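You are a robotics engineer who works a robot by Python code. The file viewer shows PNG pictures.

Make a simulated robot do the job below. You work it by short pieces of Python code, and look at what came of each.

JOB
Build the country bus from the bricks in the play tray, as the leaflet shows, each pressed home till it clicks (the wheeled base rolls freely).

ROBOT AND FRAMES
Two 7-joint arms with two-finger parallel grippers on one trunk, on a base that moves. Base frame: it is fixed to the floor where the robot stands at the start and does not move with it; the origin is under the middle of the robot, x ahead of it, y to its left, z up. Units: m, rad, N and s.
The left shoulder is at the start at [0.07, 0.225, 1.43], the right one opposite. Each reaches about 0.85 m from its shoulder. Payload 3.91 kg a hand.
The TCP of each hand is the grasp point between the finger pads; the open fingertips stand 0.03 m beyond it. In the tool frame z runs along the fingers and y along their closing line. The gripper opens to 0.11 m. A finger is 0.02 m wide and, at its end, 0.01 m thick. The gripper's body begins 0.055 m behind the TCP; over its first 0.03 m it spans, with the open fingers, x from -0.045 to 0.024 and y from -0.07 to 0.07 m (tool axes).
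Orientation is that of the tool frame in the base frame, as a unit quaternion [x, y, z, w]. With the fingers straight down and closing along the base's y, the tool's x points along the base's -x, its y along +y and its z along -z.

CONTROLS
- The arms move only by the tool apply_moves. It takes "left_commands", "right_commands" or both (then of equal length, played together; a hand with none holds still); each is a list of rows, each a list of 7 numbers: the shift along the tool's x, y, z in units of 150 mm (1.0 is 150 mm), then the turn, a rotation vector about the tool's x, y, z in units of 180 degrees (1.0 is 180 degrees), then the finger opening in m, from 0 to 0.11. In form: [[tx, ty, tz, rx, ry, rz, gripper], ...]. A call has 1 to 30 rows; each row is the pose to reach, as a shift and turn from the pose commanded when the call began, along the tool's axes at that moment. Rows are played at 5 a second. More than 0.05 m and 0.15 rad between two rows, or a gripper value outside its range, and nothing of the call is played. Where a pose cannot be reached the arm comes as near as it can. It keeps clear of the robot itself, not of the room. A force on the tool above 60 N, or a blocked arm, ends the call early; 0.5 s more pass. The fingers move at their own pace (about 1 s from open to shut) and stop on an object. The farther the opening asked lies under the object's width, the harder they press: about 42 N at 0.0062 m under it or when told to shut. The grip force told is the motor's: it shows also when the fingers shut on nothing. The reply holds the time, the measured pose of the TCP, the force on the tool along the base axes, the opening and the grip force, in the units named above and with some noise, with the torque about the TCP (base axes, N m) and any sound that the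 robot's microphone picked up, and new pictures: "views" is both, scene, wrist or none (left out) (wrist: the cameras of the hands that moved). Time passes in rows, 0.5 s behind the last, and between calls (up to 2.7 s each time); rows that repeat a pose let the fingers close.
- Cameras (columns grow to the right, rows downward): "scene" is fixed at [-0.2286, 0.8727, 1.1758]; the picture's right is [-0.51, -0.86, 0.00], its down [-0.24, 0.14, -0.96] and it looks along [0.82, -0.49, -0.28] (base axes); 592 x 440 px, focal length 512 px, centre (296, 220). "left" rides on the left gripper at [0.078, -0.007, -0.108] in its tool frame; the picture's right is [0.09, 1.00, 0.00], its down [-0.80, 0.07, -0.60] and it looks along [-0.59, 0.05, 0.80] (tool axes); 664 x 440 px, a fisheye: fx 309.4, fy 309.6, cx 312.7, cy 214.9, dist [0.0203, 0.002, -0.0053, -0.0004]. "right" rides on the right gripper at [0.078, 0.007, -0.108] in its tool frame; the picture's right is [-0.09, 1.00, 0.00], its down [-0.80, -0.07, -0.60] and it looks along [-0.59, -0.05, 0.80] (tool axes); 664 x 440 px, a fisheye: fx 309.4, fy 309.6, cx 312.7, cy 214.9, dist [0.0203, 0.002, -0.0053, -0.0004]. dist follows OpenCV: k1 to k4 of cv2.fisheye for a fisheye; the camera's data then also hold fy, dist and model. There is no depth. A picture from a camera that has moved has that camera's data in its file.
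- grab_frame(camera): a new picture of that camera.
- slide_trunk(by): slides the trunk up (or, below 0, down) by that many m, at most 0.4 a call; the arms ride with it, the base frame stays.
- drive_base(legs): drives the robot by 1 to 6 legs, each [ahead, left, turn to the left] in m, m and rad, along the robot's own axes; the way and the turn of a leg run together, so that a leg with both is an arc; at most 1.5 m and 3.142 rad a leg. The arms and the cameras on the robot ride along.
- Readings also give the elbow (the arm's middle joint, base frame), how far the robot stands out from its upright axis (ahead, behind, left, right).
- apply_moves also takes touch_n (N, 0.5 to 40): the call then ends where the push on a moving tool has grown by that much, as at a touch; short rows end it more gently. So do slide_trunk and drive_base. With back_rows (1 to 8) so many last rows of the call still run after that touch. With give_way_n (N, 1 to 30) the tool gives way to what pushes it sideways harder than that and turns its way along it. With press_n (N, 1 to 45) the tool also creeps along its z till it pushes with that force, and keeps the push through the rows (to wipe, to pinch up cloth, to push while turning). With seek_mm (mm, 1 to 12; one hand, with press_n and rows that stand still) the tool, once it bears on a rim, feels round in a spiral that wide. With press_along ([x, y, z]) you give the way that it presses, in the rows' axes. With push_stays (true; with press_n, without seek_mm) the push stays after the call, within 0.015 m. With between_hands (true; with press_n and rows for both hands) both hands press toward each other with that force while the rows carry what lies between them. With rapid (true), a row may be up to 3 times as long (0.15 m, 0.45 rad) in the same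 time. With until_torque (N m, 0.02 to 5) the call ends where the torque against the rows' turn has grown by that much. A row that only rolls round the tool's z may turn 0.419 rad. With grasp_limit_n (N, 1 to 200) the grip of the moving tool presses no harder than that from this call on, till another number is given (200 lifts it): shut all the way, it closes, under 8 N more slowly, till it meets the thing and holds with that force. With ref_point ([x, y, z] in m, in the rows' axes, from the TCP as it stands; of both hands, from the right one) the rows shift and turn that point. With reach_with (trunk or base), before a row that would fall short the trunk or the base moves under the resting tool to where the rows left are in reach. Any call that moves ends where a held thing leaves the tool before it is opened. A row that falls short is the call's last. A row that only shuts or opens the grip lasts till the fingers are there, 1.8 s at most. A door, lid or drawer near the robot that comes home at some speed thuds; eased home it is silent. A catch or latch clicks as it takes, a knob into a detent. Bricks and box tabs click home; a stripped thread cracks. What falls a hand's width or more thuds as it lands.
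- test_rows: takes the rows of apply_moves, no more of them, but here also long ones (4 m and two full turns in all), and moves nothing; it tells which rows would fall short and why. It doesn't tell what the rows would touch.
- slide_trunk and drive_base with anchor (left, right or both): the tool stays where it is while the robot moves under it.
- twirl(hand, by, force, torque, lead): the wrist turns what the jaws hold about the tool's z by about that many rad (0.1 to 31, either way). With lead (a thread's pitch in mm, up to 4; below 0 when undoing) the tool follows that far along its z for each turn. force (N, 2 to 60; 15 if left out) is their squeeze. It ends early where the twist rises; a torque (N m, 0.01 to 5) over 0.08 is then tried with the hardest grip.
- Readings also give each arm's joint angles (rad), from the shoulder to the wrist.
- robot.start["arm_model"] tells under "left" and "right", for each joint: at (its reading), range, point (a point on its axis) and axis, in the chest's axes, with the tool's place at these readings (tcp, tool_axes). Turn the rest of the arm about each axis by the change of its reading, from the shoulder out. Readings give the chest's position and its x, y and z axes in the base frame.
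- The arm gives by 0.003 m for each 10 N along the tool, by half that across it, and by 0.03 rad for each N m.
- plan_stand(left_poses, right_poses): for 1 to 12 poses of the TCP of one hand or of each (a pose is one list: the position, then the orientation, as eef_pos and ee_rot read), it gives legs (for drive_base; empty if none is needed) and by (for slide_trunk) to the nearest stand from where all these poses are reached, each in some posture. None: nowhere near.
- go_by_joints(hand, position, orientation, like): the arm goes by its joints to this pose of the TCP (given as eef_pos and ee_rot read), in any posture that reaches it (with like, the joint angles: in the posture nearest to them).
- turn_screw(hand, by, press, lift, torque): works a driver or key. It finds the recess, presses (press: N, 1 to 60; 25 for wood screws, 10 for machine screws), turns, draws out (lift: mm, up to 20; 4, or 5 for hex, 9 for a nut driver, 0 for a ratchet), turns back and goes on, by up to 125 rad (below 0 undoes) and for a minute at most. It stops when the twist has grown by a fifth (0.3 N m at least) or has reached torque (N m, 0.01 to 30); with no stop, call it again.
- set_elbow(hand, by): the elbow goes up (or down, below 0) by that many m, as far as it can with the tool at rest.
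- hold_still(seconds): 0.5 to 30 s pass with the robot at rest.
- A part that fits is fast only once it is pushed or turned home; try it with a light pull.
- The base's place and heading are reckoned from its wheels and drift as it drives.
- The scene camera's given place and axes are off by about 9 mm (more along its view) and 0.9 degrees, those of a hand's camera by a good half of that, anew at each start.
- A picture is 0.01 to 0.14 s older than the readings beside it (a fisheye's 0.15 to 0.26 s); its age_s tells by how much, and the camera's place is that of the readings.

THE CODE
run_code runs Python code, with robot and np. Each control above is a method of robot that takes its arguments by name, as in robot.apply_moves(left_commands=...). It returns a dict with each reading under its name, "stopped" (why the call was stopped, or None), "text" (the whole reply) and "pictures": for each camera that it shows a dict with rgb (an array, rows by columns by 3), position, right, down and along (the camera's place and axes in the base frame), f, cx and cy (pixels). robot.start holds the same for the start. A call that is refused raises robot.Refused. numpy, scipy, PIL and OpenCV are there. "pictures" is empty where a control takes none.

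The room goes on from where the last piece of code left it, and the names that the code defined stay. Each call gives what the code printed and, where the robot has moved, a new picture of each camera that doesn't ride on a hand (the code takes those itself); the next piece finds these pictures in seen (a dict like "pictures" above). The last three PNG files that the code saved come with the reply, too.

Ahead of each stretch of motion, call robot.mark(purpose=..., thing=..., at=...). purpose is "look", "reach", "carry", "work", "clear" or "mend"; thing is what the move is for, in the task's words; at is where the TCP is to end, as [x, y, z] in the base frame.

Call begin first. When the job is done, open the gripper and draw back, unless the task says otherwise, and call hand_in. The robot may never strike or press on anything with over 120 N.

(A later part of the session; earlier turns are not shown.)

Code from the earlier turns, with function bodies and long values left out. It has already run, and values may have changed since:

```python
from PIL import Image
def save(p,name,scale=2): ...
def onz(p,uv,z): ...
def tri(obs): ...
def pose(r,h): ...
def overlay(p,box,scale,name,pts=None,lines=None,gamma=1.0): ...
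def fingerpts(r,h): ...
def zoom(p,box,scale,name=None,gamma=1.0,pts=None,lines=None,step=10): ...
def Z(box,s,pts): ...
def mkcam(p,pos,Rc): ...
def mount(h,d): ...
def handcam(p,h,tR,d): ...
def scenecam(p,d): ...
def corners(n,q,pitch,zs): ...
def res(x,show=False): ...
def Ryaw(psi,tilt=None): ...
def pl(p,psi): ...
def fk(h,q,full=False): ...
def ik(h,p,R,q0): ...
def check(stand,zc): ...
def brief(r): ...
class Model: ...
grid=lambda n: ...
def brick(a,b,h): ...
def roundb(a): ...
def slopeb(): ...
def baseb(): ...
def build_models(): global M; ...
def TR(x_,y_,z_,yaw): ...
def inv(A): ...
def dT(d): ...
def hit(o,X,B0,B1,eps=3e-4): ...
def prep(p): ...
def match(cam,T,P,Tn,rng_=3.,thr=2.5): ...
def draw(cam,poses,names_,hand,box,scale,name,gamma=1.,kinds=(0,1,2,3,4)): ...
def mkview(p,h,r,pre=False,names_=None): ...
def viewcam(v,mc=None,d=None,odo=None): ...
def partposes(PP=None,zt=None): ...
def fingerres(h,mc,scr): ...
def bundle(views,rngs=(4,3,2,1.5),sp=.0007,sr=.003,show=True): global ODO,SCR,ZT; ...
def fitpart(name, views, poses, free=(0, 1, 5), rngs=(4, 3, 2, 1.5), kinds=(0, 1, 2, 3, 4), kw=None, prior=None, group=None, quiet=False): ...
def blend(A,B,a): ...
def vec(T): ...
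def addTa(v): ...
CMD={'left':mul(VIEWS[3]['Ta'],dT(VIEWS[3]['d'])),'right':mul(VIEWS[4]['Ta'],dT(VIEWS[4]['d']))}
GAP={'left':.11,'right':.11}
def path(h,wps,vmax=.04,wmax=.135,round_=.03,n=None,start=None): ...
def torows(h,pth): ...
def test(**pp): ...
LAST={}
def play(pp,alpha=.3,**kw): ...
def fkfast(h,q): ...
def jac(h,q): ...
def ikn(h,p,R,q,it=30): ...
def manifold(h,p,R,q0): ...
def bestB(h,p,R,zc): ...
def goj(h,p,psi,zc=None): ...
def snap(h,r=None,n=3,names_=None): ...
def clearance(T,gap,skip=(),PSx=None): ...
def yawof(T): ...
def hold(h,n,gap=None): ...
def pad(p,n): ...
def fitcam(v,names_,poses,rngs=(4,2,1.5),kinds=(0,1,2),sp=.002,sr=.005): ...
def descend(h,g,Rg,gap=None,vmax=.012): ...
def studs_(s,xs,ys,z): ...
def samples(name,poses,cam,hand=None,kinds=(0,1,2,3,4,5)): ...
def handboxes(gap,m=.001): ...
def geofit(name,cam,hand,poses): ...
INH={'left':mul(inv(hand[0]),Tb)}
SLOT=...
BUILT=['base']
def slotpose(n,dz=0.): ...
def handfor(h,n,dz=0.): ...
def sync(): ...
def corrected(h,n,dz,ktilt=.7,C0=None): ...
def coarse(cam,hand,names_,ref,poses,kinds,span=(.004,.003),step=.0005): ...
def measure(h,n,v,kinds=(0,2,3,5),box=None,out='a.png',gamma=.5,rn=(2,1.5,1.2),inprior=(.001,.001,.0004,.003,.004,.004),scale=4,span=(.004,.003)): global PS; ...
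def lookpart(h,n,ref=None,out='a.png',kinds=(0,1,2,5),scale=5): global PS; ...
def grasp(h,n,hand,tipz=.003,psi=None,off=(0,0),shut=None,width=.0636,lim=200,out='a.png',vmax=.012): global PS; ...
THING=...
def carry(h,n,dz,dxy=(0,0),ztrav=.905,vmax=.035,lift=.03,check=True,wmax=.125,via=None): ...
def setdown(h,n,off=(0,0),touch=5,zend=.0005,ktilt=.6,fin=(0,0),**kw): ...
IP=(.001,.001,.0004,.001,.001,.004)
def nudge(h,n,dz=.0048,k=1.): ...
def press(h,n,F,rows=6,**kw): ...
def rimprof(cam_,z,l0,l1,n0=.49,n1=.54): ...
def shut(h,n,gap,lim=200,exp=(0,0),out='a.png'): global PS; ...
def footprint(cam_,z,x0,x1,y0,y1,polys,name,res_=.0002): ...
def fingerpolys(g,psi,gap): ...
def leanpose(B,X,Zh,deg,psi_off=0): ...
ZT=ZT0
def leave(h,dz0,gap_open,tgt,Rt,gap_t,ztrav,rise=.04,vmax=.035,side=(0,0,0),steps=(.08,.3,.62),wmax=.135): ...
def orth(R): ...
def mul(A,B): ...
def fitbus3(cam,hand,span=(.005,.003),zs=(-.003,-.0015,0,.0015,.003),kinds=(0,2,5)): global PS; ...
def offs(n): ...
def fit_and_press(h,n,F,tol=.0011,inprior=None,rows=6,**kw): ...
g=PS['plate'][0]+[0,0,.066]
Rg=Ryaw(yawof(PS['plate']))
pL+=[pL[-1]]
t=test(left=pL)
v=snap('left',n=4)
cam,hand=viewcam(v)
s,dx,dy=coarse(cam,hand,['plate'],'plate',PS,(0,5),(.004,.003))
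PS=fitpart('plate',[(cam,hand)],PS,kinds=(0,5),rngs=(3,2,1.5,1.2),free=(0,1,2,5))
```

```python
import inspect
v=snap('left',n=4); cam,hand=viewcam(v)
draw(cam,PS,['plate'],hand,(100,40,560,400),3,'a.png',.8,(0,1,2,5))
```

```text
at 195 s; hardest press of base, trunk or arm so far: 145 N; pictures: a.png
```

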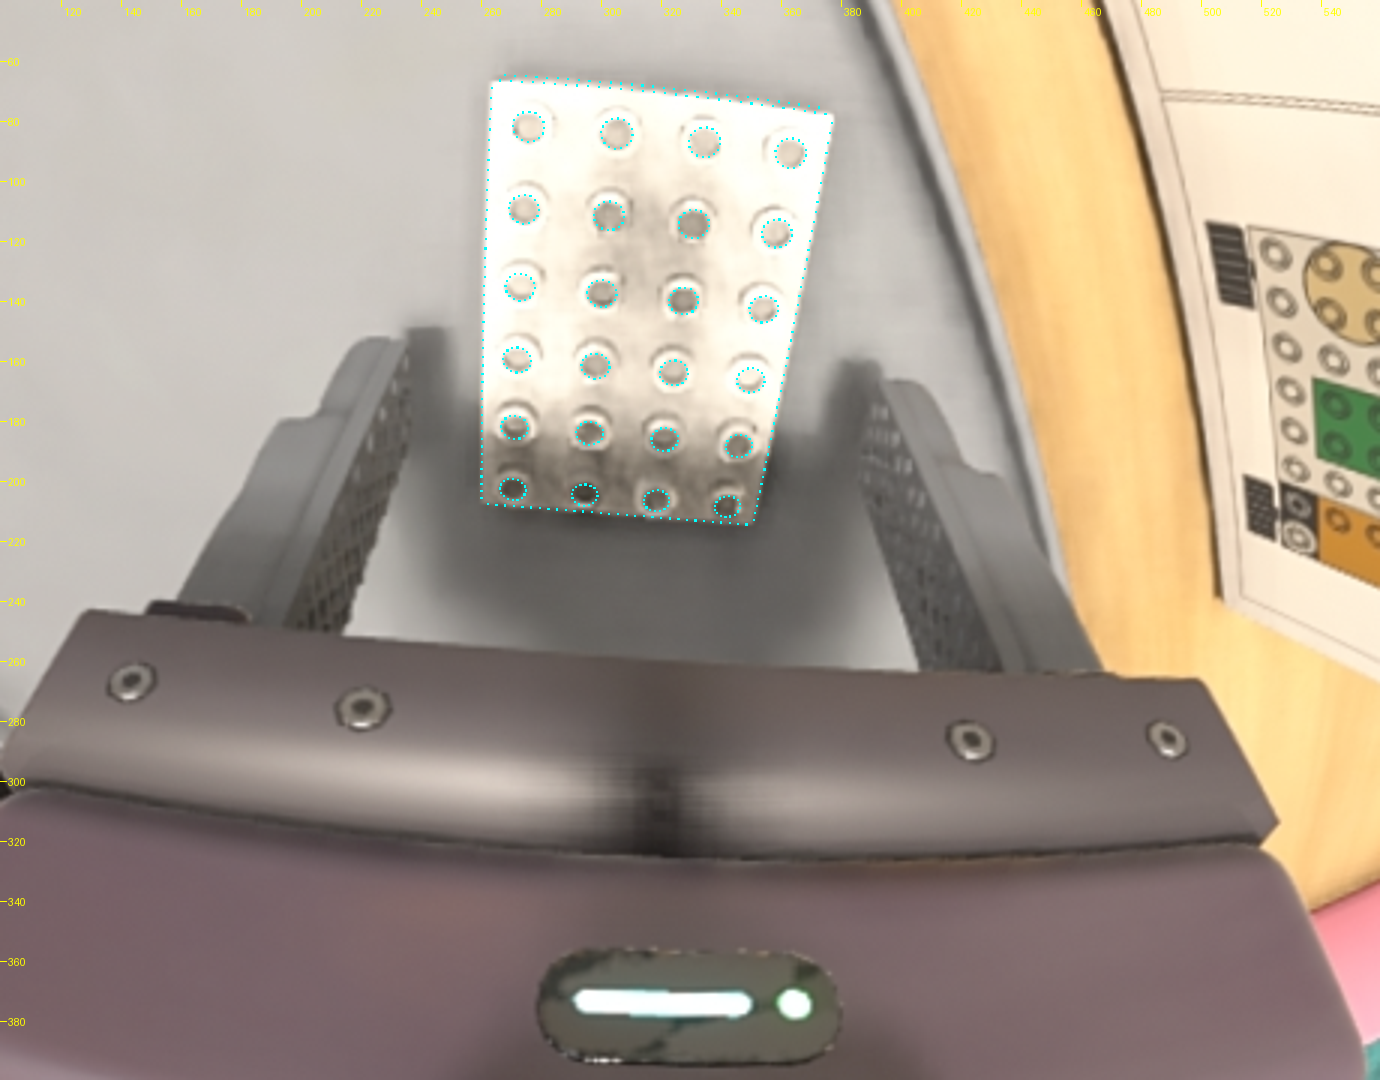

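```python
h='left'; n='plate'
PS=fitpart(n,[(cam,hand)],PS,kinds=(0,1,2,5),rngs=(2,1.5,1.2),free=(0,1,2,5))
print('in hand',np.round(mul(inv(hand[0]),PS[n])[0]*1000,2))
CMD[h]=blend(CMD[h],hand[0],.7)
Rg=Ryaw(yawof(PS[n])); g=np.r_[PS[n][0][:2],0.8155]
print(g, clearance((g,Rg),GAP[h]))
p=descend(h,g,Rg,vmax=.006)
print(np.round([q[0][2] for q in p],4))
t=test(left=p)
robot.mark(purpose='reach',thing=THING[n],at=list(g))
r=play({h:p},touch_n=3)
v=snap(h,n=4); cam,hand=viewcam(v)
s,dx,dy=coarse(cam,hand,[n],n,PS,(0,2,5),(.003,.003)); PS[n]=mul(PS[n],dT([dx,dy,0,0,0,0]))
PS=fitpart(n,[(cam,hand)],PS,kinds=(0,1,2,5),rngs=(3,2,1.5,1.2),free=(0,1,2,5))
print('in hand',np.round(mul(inv(hand[0]),PS[n])[0]*1000,2), 'hand',hand[0][0])
draw(cam,PS,['plate'],hand,(170,40,470,300),4,'a.png',.9,(0,1,2,5))
```

```text
plate n 560 med px 0.25 pos [0.6656 0.5674 0.7768] ypr [-108.4    0.    -0. ] sd [0.1  0.05 0.21 1.56]
in hand [ 0.44 -0.31 69.81]
[0.6656 0.5674 0.8155] {'plate': np.float64(8.7)}
[0.8455 0.8416 0.8364 0.8312 0.826  0.8207 0.8168 0.8155]
every row is in reach
left rows 8 err mm [ 1.6 -0.2  1.5] mrad [-3.7 -5.1 -2.7]
t=197.4 stopped=None
 left p=[0.6672 0.5672 0.817 ] ypr=[-108.6   -0.3   -0.2] F=[-0.4, -0.2, 0.0] gap=0.0801 grip=0.1 q=[1.396, 0.229, -2.208, 0.738, -0.96, 0.356, 0.154]
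 right p=[0.6137 0.2496 0.8233] ypr=[98.5  7.7 41.5] F=[-0.8, 0.3, 0.2] gap=0.0895 grip=24.1 q=[1.084, 0.717, -1.698, 1.368, -0.641, 0.349, 0.628]
  | left joints allow a turn about the tool's z of: [3.491, -3.316]
  | chest position: [0.1144, 0.2418, 1.2816]
plate n 556 med px 0.25 pos [0.6678 0.5674 0.7813] ypr [-108.45    0.     -0.  ] sd [0.08 0.04 0.15 1.31]
in hand [ 0.11  0.52 35.66] hand [0.6671 0.5676 0.8169]
at 197 s; hardest press of base, trunk or arm so far: 145 N; pictures: scene, a.png
```

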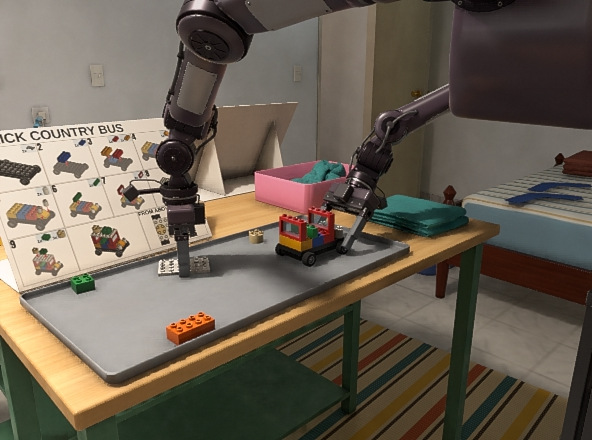

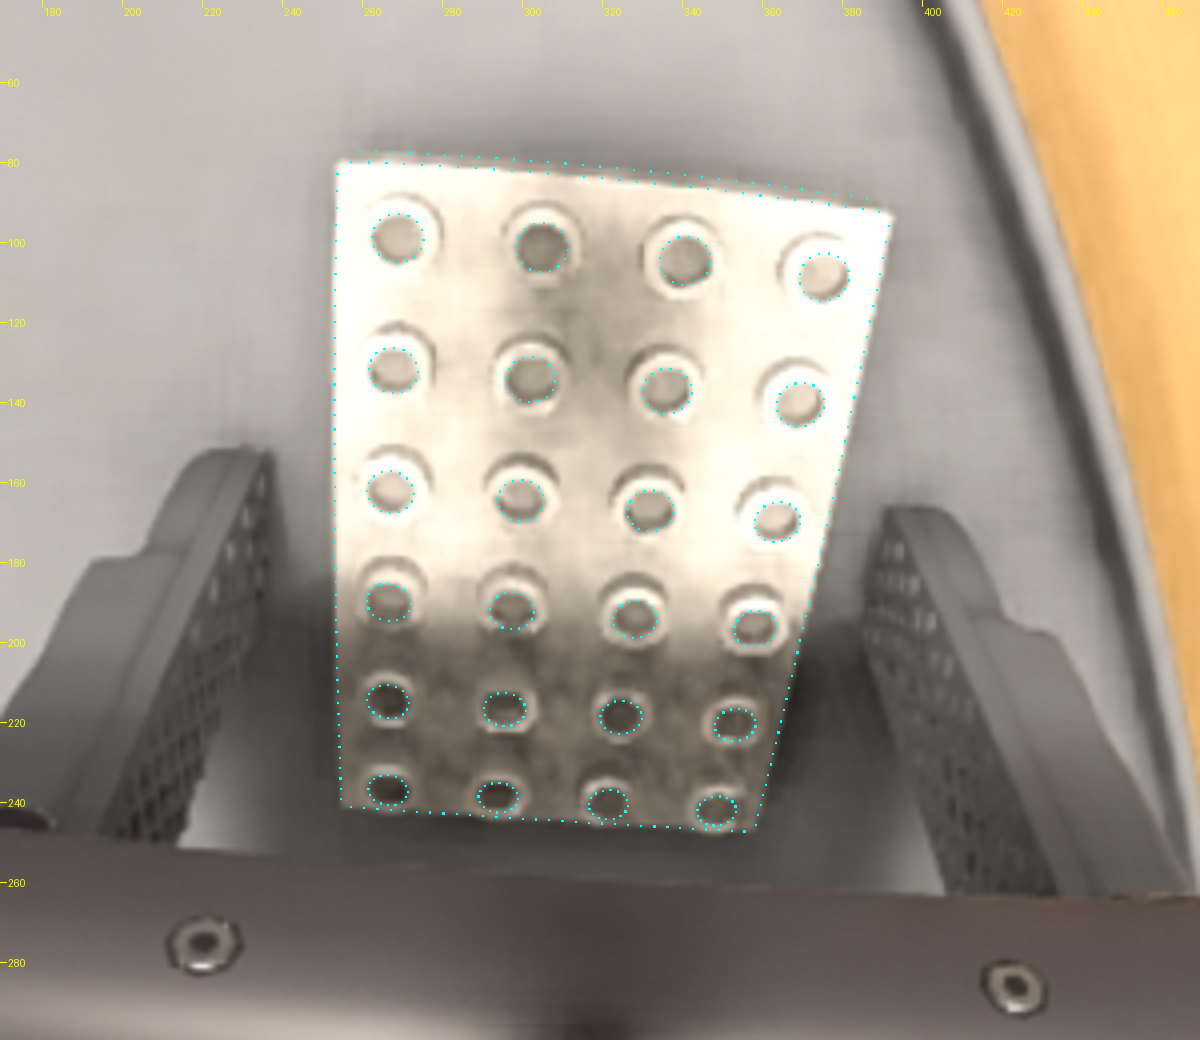

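```python
a,Ra=CMD[h]; g=a+[0,0,-.0018]+Ra@[0,.0005,0]
r=play({h:[(g,Ra,GAP[h]),(g,Ra,GAP[h]),(g,Ra,.045)]},grasp_limit_n=200)
v=snap(h,n=4); cam,hand=viewcam(v)
s,dx,dy=coarse(cam,hand,[n],n,PS,(0,2,5),(.003,.003)); PS[n]=mul(PS[n],dT([dx,dy,0,0,0,0]))
PS=fitpart(n,[(cam,hand)],PS,kinds=(0,1,2,5),rngs=(3,2,1.5,1.2),free=range(6),prior=(.01,.01,.003,.01,.01,.1))
INH[h]=mul(inv(hand[0]),PS[n])
print('in hand',np.round(INH[h][0]*1000,2), np.round(INH[h][1],4).tolist(),'hand',hand[0][0])
draw(cam,PS,['plate'],hand,(170,40,470,300),4,'a.png',.9,(0,1,2,5))
```

```text
left rows 3 err mm [ 0.9 -1.7  0.1] mrad [ 0.7 -1.3 -1.9]
t=198.8 stopped=None
 left p=[0.6675 0.5655 0.8143] ypr=[-108.6   -0.2   -0. ] F=[0.1, -0.2, 1.6] gap=0.0625 grip=42.1 q=[1.389, 0.216, -2.213, 0.717, -0.962, 0.365, 0.15]
 right p=[0.6137 0.2495 0.8233] ypr=[98.5  7.6 41.6] F=[1.8, 0.5, -0.2] gap=0.0895 grip=24.1 q=[1.084, 0.717, -1.698, 1.368, -0.641, 0.349, 0.628]
  | left joints allow a turn about the tool's z of: [3.491, -6.283]
  | chest position: [0.1141, 0.2416, 1.2816]
plate n 557 med px 0.25 pos [0.6676 0.5659 0.7829] ypr [-108.45   -0.25    0.21] sd [0.1  0.05 0.16 4.23 2.92 1.35]
in hand [ 0.06  0.06 32.85] [[-1.0, 0.0024, -0.0036], [0.0024, 1.0, -0.0015], [0.0036, -0.0015, -1.0]] hand [0.6675 0.5658 0.8157]
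at 199 s; hardest press of base, trunk or arm so far: 145 N; pictures: scene, a.png
```

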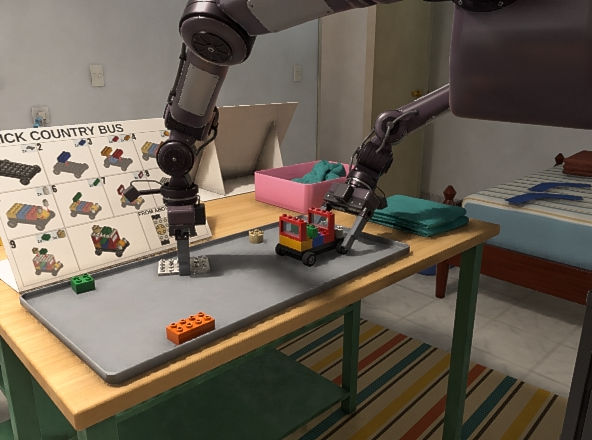

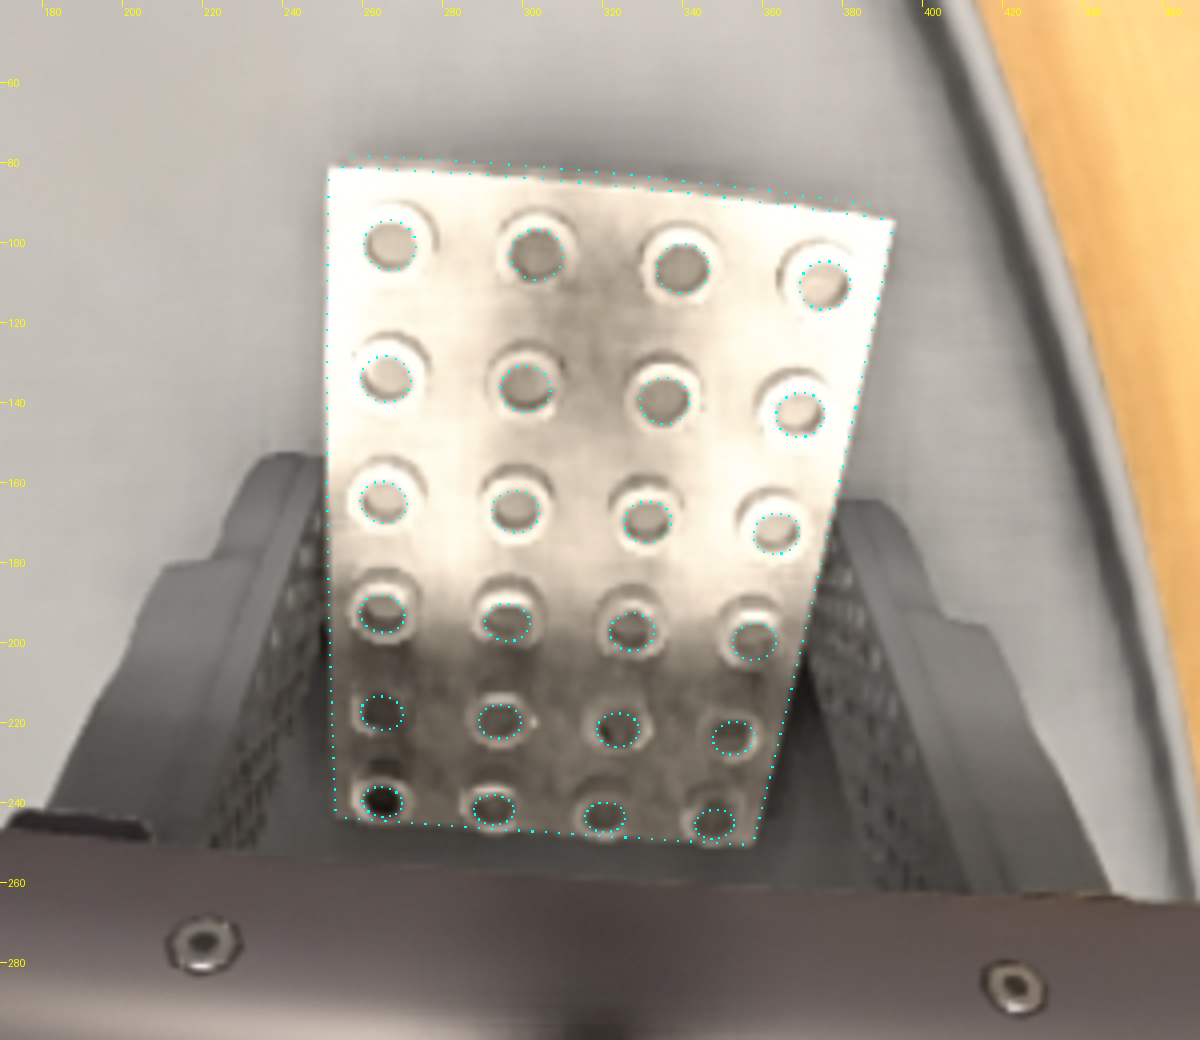

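```python
r=carry('left','plate',dz=.018,ztrav=.94)
v=snap('left',n=4); cam,hand=measure('left','plate',v,inprior=IP,box=(170,10,470,300),gamma=.7)
```

```text
every row is in reach
left rows 16 err mm [ 0.5  2.7 -1.3] mrad [ 0.7  1.7 -1.1]
t=203.1 stopped=None
 left p=[0.5985 0.3302 0.9215] ypr=[-78.9   0.1  -0.2] F=[-0.7, -0.5, 0.5] gap=0.0625 grip=41.9 q=[1.583, 0.087, -1.925, 1.318, -1.232, 0.112, 1.241]
 right p=[0.6125 0.2472 0.8236] ypr=[98.5  7.7 41.5] F=[0.6, 0.3, -0.2] gap=0.0895 grip=23.7 q=[1.091, 0.723, -1.695, 1.379, -0.646, 0.347, 0.632]
  | left joints allow a turn about the tool's z of: [4.712, -1.745]
  | chest position: [0.1136, 0.2409, 1.2776]
plate n 539 med px 0.21 pos [0.5989 0.3303 0.8892] ypr [-78.72   0.1    0.14] sd [0.09 0.04 0.15 0.98 0.95 1.25]
coarse 5.96 -1.5 0.5
base n 157 med px 0.21 pos [0.6014 0.3137 0.8146] ypr [-78.35   0.    -0.  ] sd [0.09 0.2  0.44 3.69]
plate vs slot: dX -0.72 dY 0.83 dZ 16.97 mm | rx -1.3 ry 2.7 yaw -6.5 mrad
in hand [-0.01  0.06 32.94 -1.34  3.43 -1.92]
at 203 s; hardest press of base, trunk or arm so far: 145 N; pictures: scene, a.png
```

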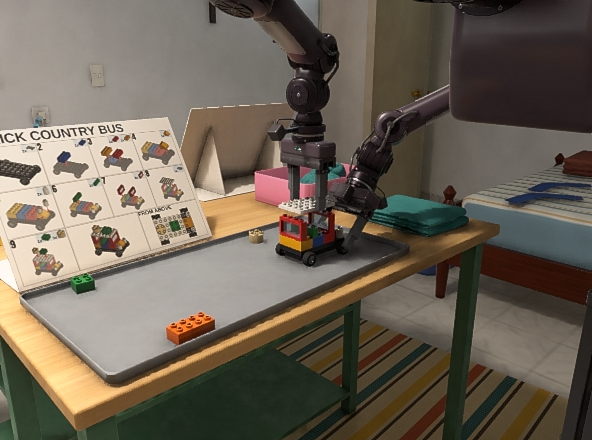

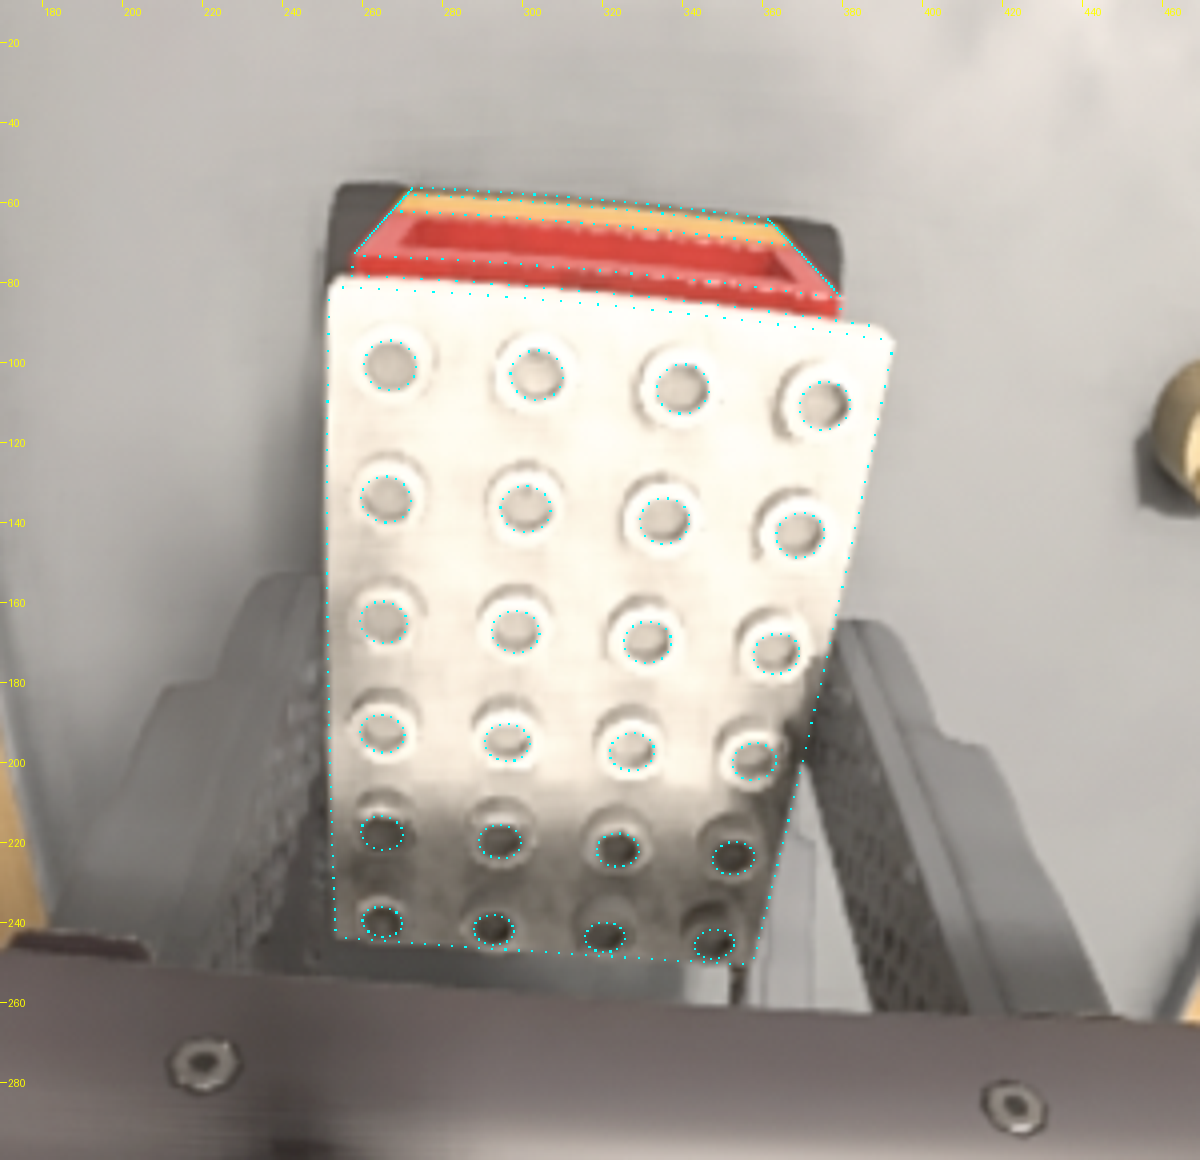

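```python
vr=snap('right',n=4); camr,handr=viewcam(vr)
draw(camr,PS,BUILT+['plate'],handr,(130,60,500,300),3,'a.png',.6,(0,1,2,5))
PS2=fitbus3 if False else None
```

```text
(cam, hand, span=(0.005, 0.003), zs=(-0.003, -0.0015, 0, 0.0015, 0.003), kinds=(0, 2, 5))
at 203 s; hardest press of base, trunk or arm so far: 145 N; pictures: a.png
```

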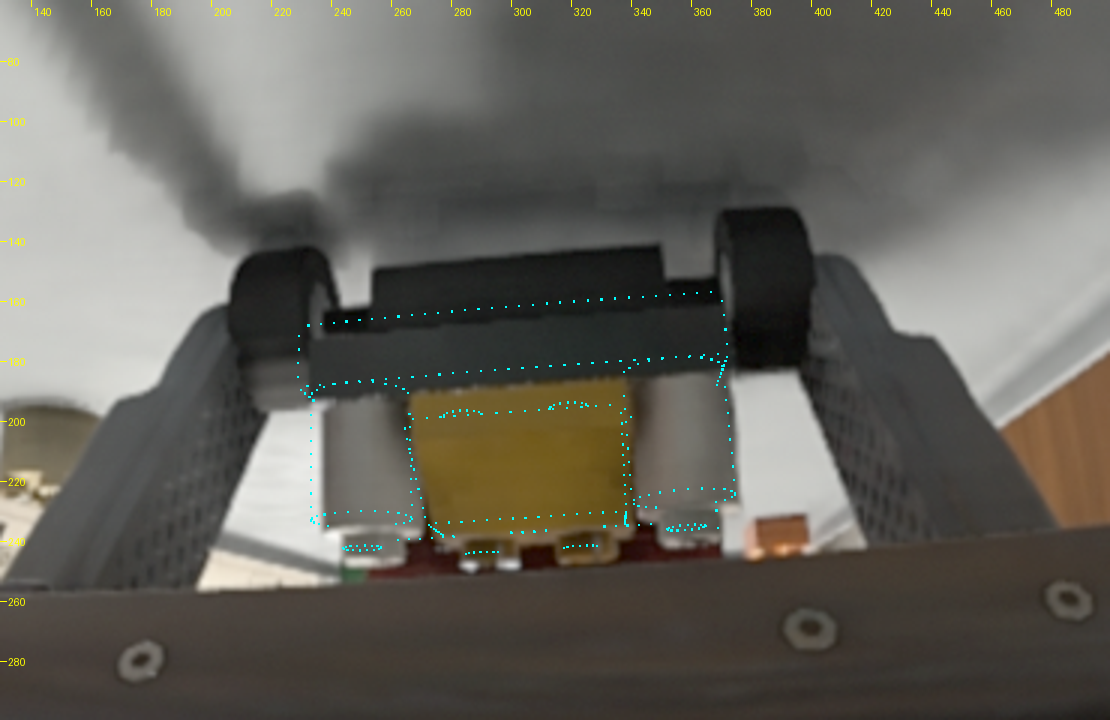

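```python
P2=fitpart('base',[(cam,hand)],PS,free=(0,1,2,3,4,5),kinds=(0,2,3,5),rngs=(2,1.5,1.2),group=BUILT,prior=(.01,.01,.001,.05,.05,.1))
print(np.round(vec(mul(inv(PS['base']),P2['base']))*1000,2))
E=vec(mul(inv(mul(P2['base'],TR(*SLOT['plate'],0))),PS['plate'])); print(np.round(E*1000,2))
P3=dict(PS); P3['base']=(PS['base'][0]+[0,0,.0027],PS['base'][1])
for n_ in BUILT[1:]: P3[n_]=mul(P3['base'],TR(*SLOT[n_],0))
P3=fitpart('base',[(camr,handr)],P3,free=(0,1,2,3,4,5),kinds=(0,2,3,5),rngs=(3,2,1.5,1.2),group=BUILT,prior=(.01,.01,.01,.05,.05,.1))
print(np.round(vec(mul(inv(PS['base']),P3['base']))*1000,2))
draw(camr,P3,BUILT,handr,(180,100,420,270),5,'a.png',.5,(0,1,2,5))
sc=robot.grab_frame(camera='scene')
c_=sc['pictures']['scene'] if 'pictures' in sc else sc
zoom(c_,(255,185,375,280),10,'b.png',.7)
```

```text
base n 157 med px 0.17 pos [0.6014 0.314  0.8149] ypr [-78.51  -0.05   0.33] sd [0.13 0.34 0.71 7.66 2.49 3.71]
[-0.23 -0.02  0.31  2.05  5.47 -2.74]
[-0.89  0.96 16.57 -3.3  -2.82 -3.74]
base n 159 med px 0.46 pos [0.5983 0.3103 0.8161] ypr [-75.25   0.49  -1.9 ] sd [ 0.65  1.02  0.3   4.54  6.31 18.75]
[  2.7   -3.72   1.48 -15.89 -30.31  54.05]
at 203 s; hardest press of base, trunk or arm so far: 145 N; pictures: a.png, b.png
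```

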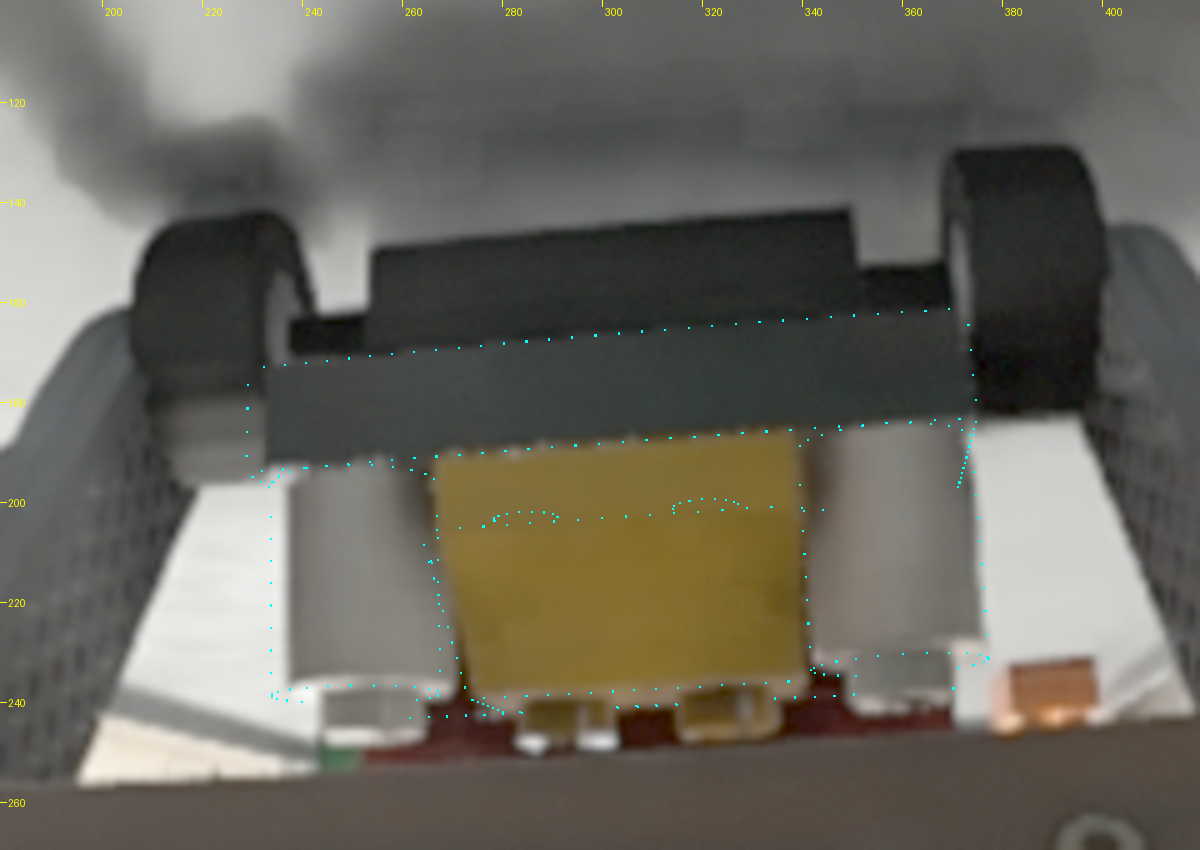

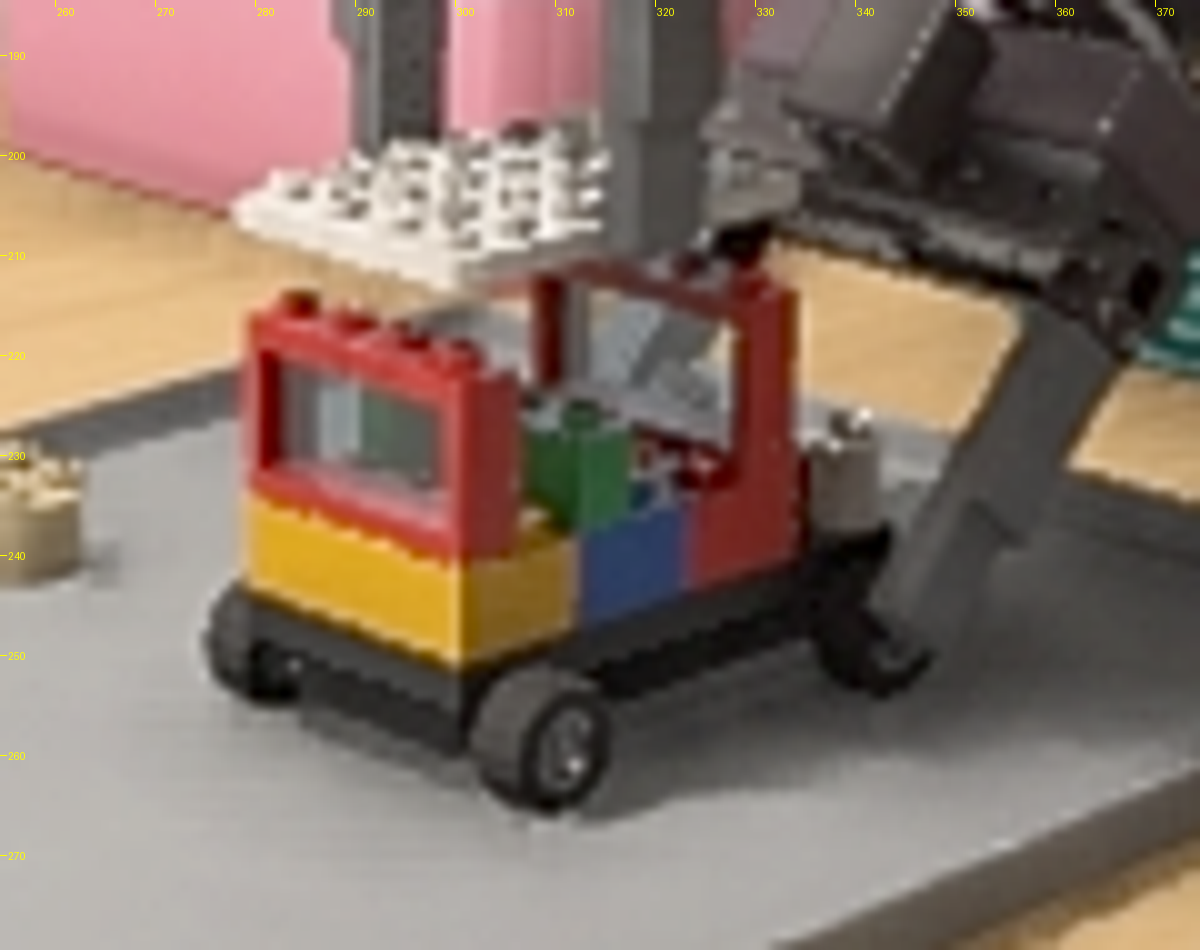

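```python
r=setdown('left','plate')
v=snap('left',n=4); cam,hand=measure('left','plate',v,inprior=IP,box=(220,30,420,130),gamma=.8,scale=7)
print(offs('plate'))
```

```text
left rows 11 err mm [0.1 0.9 2.5] mrad [ 6.3  1.3 -1.6]
t=205.9 stopped=stopped in row 11 (left hand): the force on the tool changed by as much as was asked; the commanded pose now lies on the row's line, as far along as the tool got
 left p=[0.5975 0.3284 0.9076] ypr=[-78.6   0.1   0.1] F=[0.6, -0.1, 1.4] gap=0.0625 grip=42.0 q=[1.545, 0.075, -1.937, 1.288, -1.211, 0.087, 1.234]
 right p=[0.6124 0.2473 0.8235] ypr=[98.7  7.6 41.6] F=[-0.1, -0.8, -1.0] gap=0.0895 grip=23.9 q=[1.082, 0.716, -1.693, 1.367, -0.642, 0.347, 0.625]
  | left joints allow a turn about the tool's z of: [4.712, -1.745]
  | chest position: [0.1133, 0.2413, 1.2812]
  | stopped in row 11 (left hand): the force on the tool changed by as much as was asked; the commanded pose now lies on the row's line, as far along as the tool got
hand vs home (bus axes, mm) [-0.89  0.25  2.17]
plate n 539 med px 0.21 pos [0.5977 0.3275 0.8754] ypr [-78.43   0.07   0.26] sd [0.09 0.04 0.15 0.98 0.95 1.27]
coarse 6.02 2.0 -1.0
base n 146 med px 0.23 pos [0.6008 0.3118 0.8148] ypr [-78.41   0.    -0.  ] sd [0.09 0.21 0.45 4.3 ]
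plate vs slot: dX 0.01 dY 0.09 dZ 3.01 mm | rx -0.3 ry 4.7 yaw -0.3 mrad
in hand [-0.04  0.05 33.01 -1.17  3.42 -1.7 ]
[ 0.      0.0001  0.003  -0.0003  0.0047 -0.0003]
at 206 s; hardest press of base, trunk or arm so far: 145 N; pictures: scene, a.png
```

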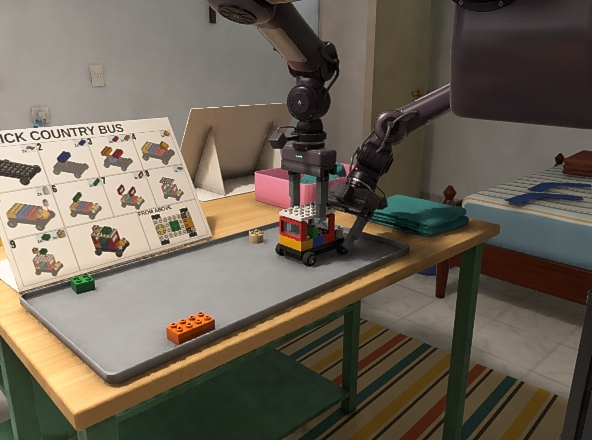

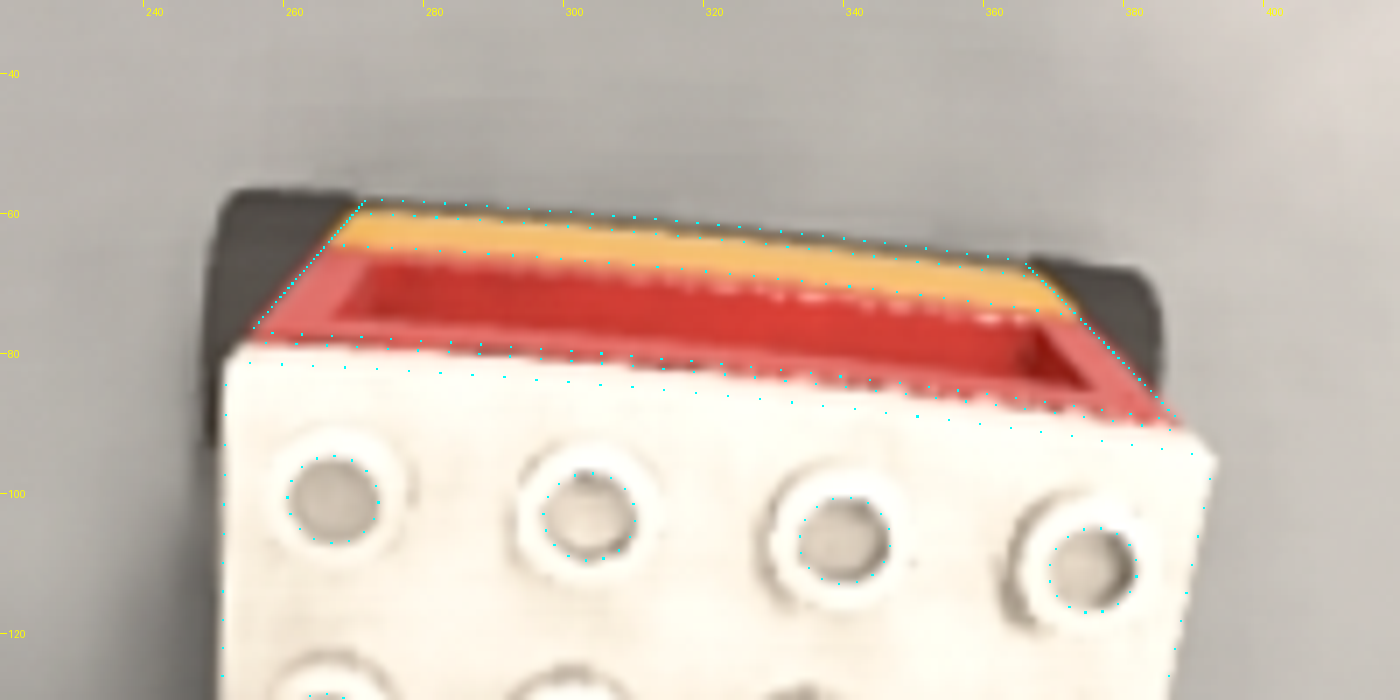

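```python
CMD['left']=(pose(r,'left')[0],CMD['left'][1])
r=press('left','plate',28,rows=7)
v=snap('left',n=4); cam,hand=measure('left','plate',v,inprior=(.001,.001,.001,.005,.01,.004),box=(220,30,420,130),gamma=.8,scale=7)
c_=robot.grab_frame(camera='scene'); c_=c_['pictures']['scene'] if 'pictures' in c_ else c_
zoom(c_,(255,185,375,280),10,'b.png',.7)
```

```text
left rows 7 err mm [-0.1 -1.9 -3.7] mrad [ 5.6 -5.9 -1.6]
t=207.4 stopped=None
 left p=[0.5974 0.3265 0.9039] ypr=[-78.6  -0.3   0. ] F=[-2.0, 3.8, 28.3] gap=0.0625 grip=42.2 q=[1.534, 0.066, -1.941, 1.269, -1.206, 0.082, 1.222]
 right p=[0.6122 0.2468 0.8235] ypr=[98.5  7.4 41.4] F=[1.2, -1.7, -3.9] gap=0.0895 grip=24.7 q=[1.08, 0.71, -1.695, 1.354, -0.644, 0.351, 0.627]
  | left joints allow a turn about the tool's z of: [4.712, -1.92]
  | chest position: [0.1094, 0.2412, 1.2826]
  | heard: click
sank mm 3.70 hand vs home (bus axes, mm) [ 0.95 -0.23 -1.53] mean F [-1.39, 2.47, 20.39] tq [0.09, 0.1, 0.0]
plate n 504 med px 0.20 pos [0.5977 0.3266 0.8717] ypr [-78.55  -0.04   0.33] sd [0.12 0.04 0.18 3.4  2.98 1.29]
coarse 6.07 1.0 0.0
base n 153 med px 0.18 pos [0.6009 0.311  0.8149] ypr [-78.43   0.    -0.  ] sd [0.09 0.18 0.42 3.26]
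plate vs slot: dX 0.09 dY 0.01 dZ -0.85 mm | rx 1.8 ry 5.5 yaw -2.2 mrad
in hand [-0.01  0.02 32.91  2.21  4.08 -1.06]
at 208 s; hardest press of base, trunk or arm so far: 145 N; pictures: scene, a.png, b.png
```

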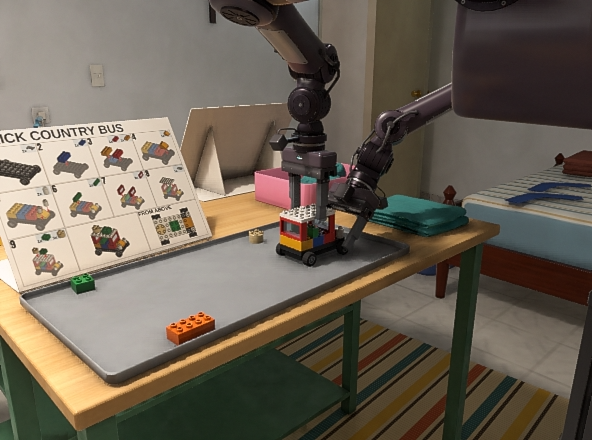

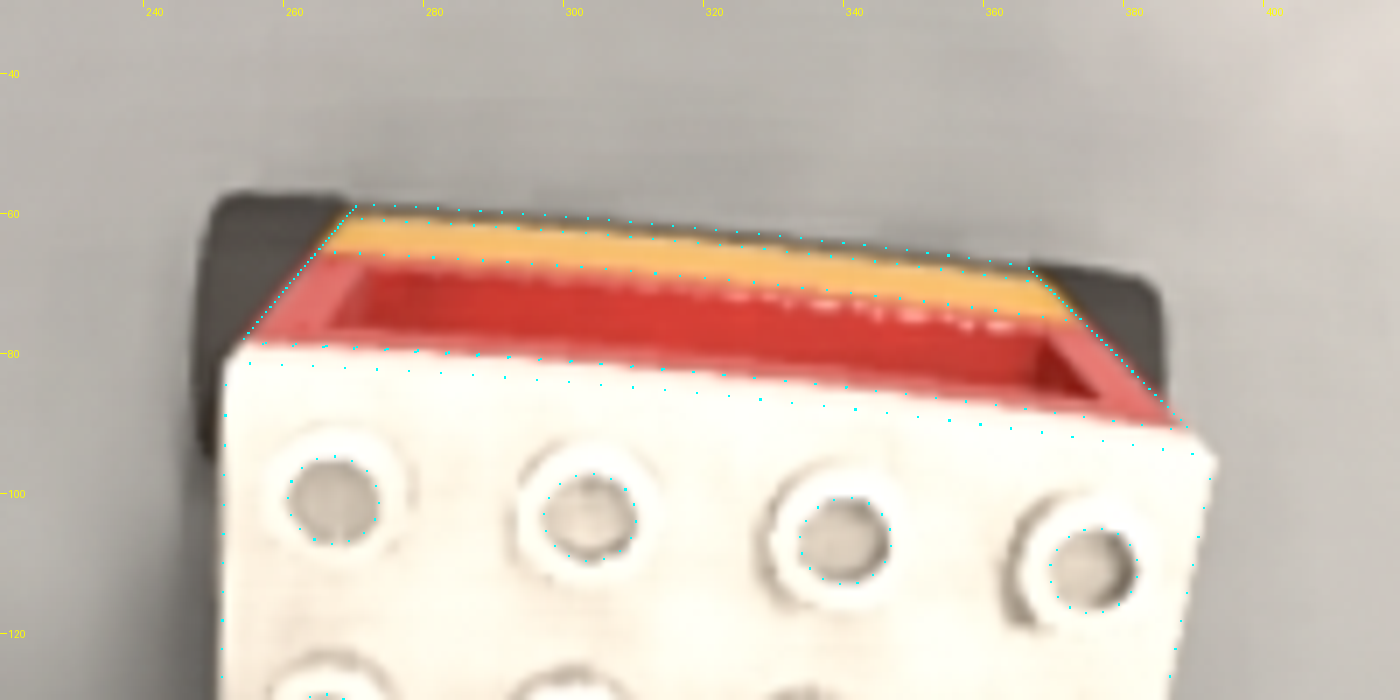

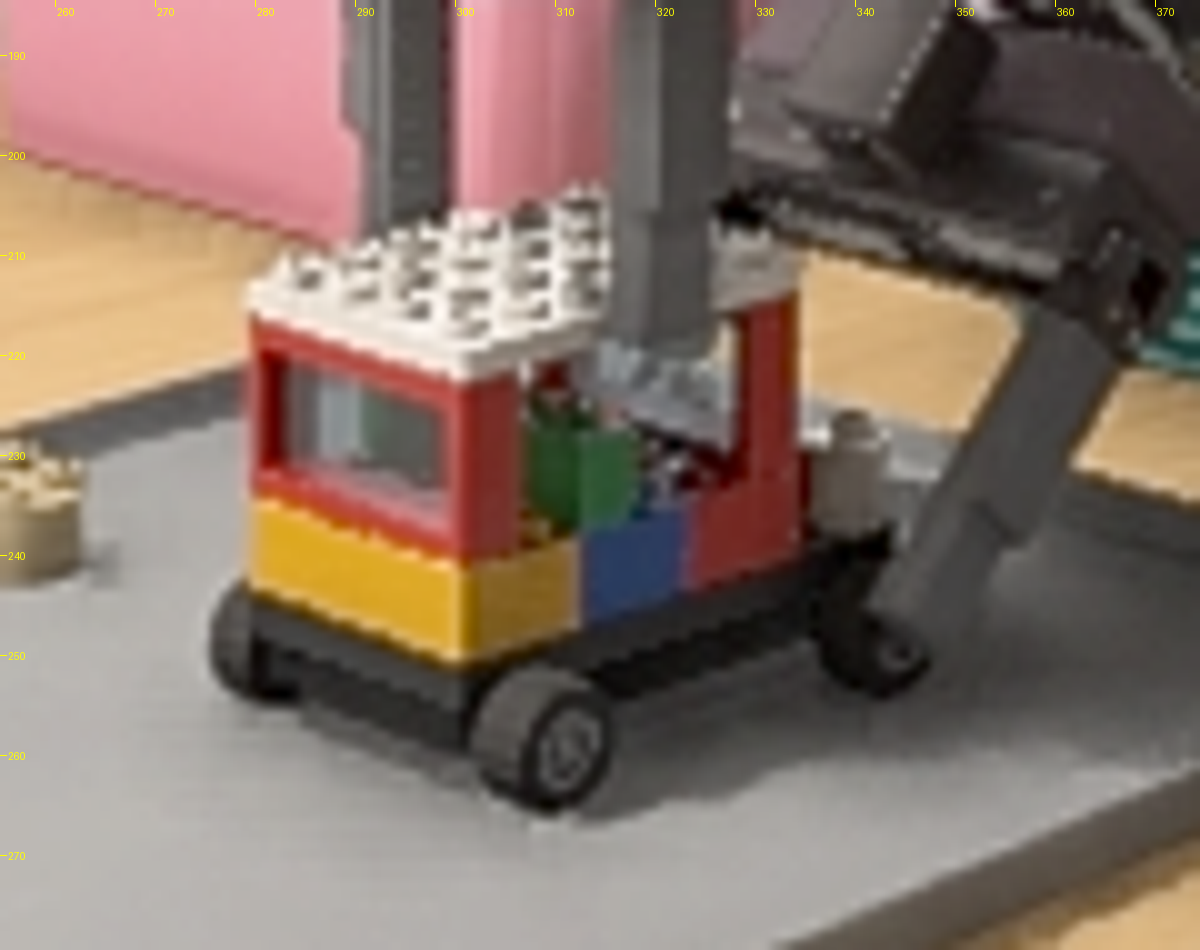

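```python
BUILT.append('plate'); sync()
print(PS['tan'][0],yawof(PS['tan']),PS['green22'][0],yawof(PS['green22']))
best=None; T0=PS['tan']
for yw in range(-120,-30,6):
    PS['tan']=TR(T0[0][0],T0[0][1],ZT,yw); s=coarse(cam,hand,['tan'],'tan',PS,(0,2,3,5),(.005,.005),.001)
    if best is None or s[0]>best[0][0]: best=(s,yw)
print(best)
PS['tan']=mul(TR(T0[0][0],T0[0][1],ZT,best[1]),dT([best[0][1],best[0][2],0,0,0,0]))
PS=fitpart('tan',[(cam,hand)],PS,kinds=(0,1,2,3,5),rngs=(2.5,2,1.5),free=(0,1,5))
draw(cam,PS,['tan'],hand,None,10,'a.png',.8,(0,1,2,3,5))
g=PS['tan'][0]
footprint(cam,ZT+.013,g[0]-.06,g[0]+.06,g[1]-.06,g[1]+.06,fingerpolys(g,yawof(PS['tan']),.046),'b.png')
save(cam,'c.png') if False else Image.fromarray(cam['rgb'].astype(np.uint8)).resize((1328,880)).save('c.png')
```

```text
[0.7353 0.3752 0.7818] -1.3103915317842538 [0.6652 0.7531 0.7818] -83.0593503520369
((np.float64(5.176786551580365), np.float64(0.001), np.float64(-0.001)), -72)
tan n 187 med px 0.28 pos [0.7352 0.3735 0.7818] ypr [-74.28   0.    -0.  ] sd [ 0.14  0.16 18.61]
at 208 s; hardest press of base, trunk or arm so far: 145 N; pictures: a.png, b.png, c.png
```

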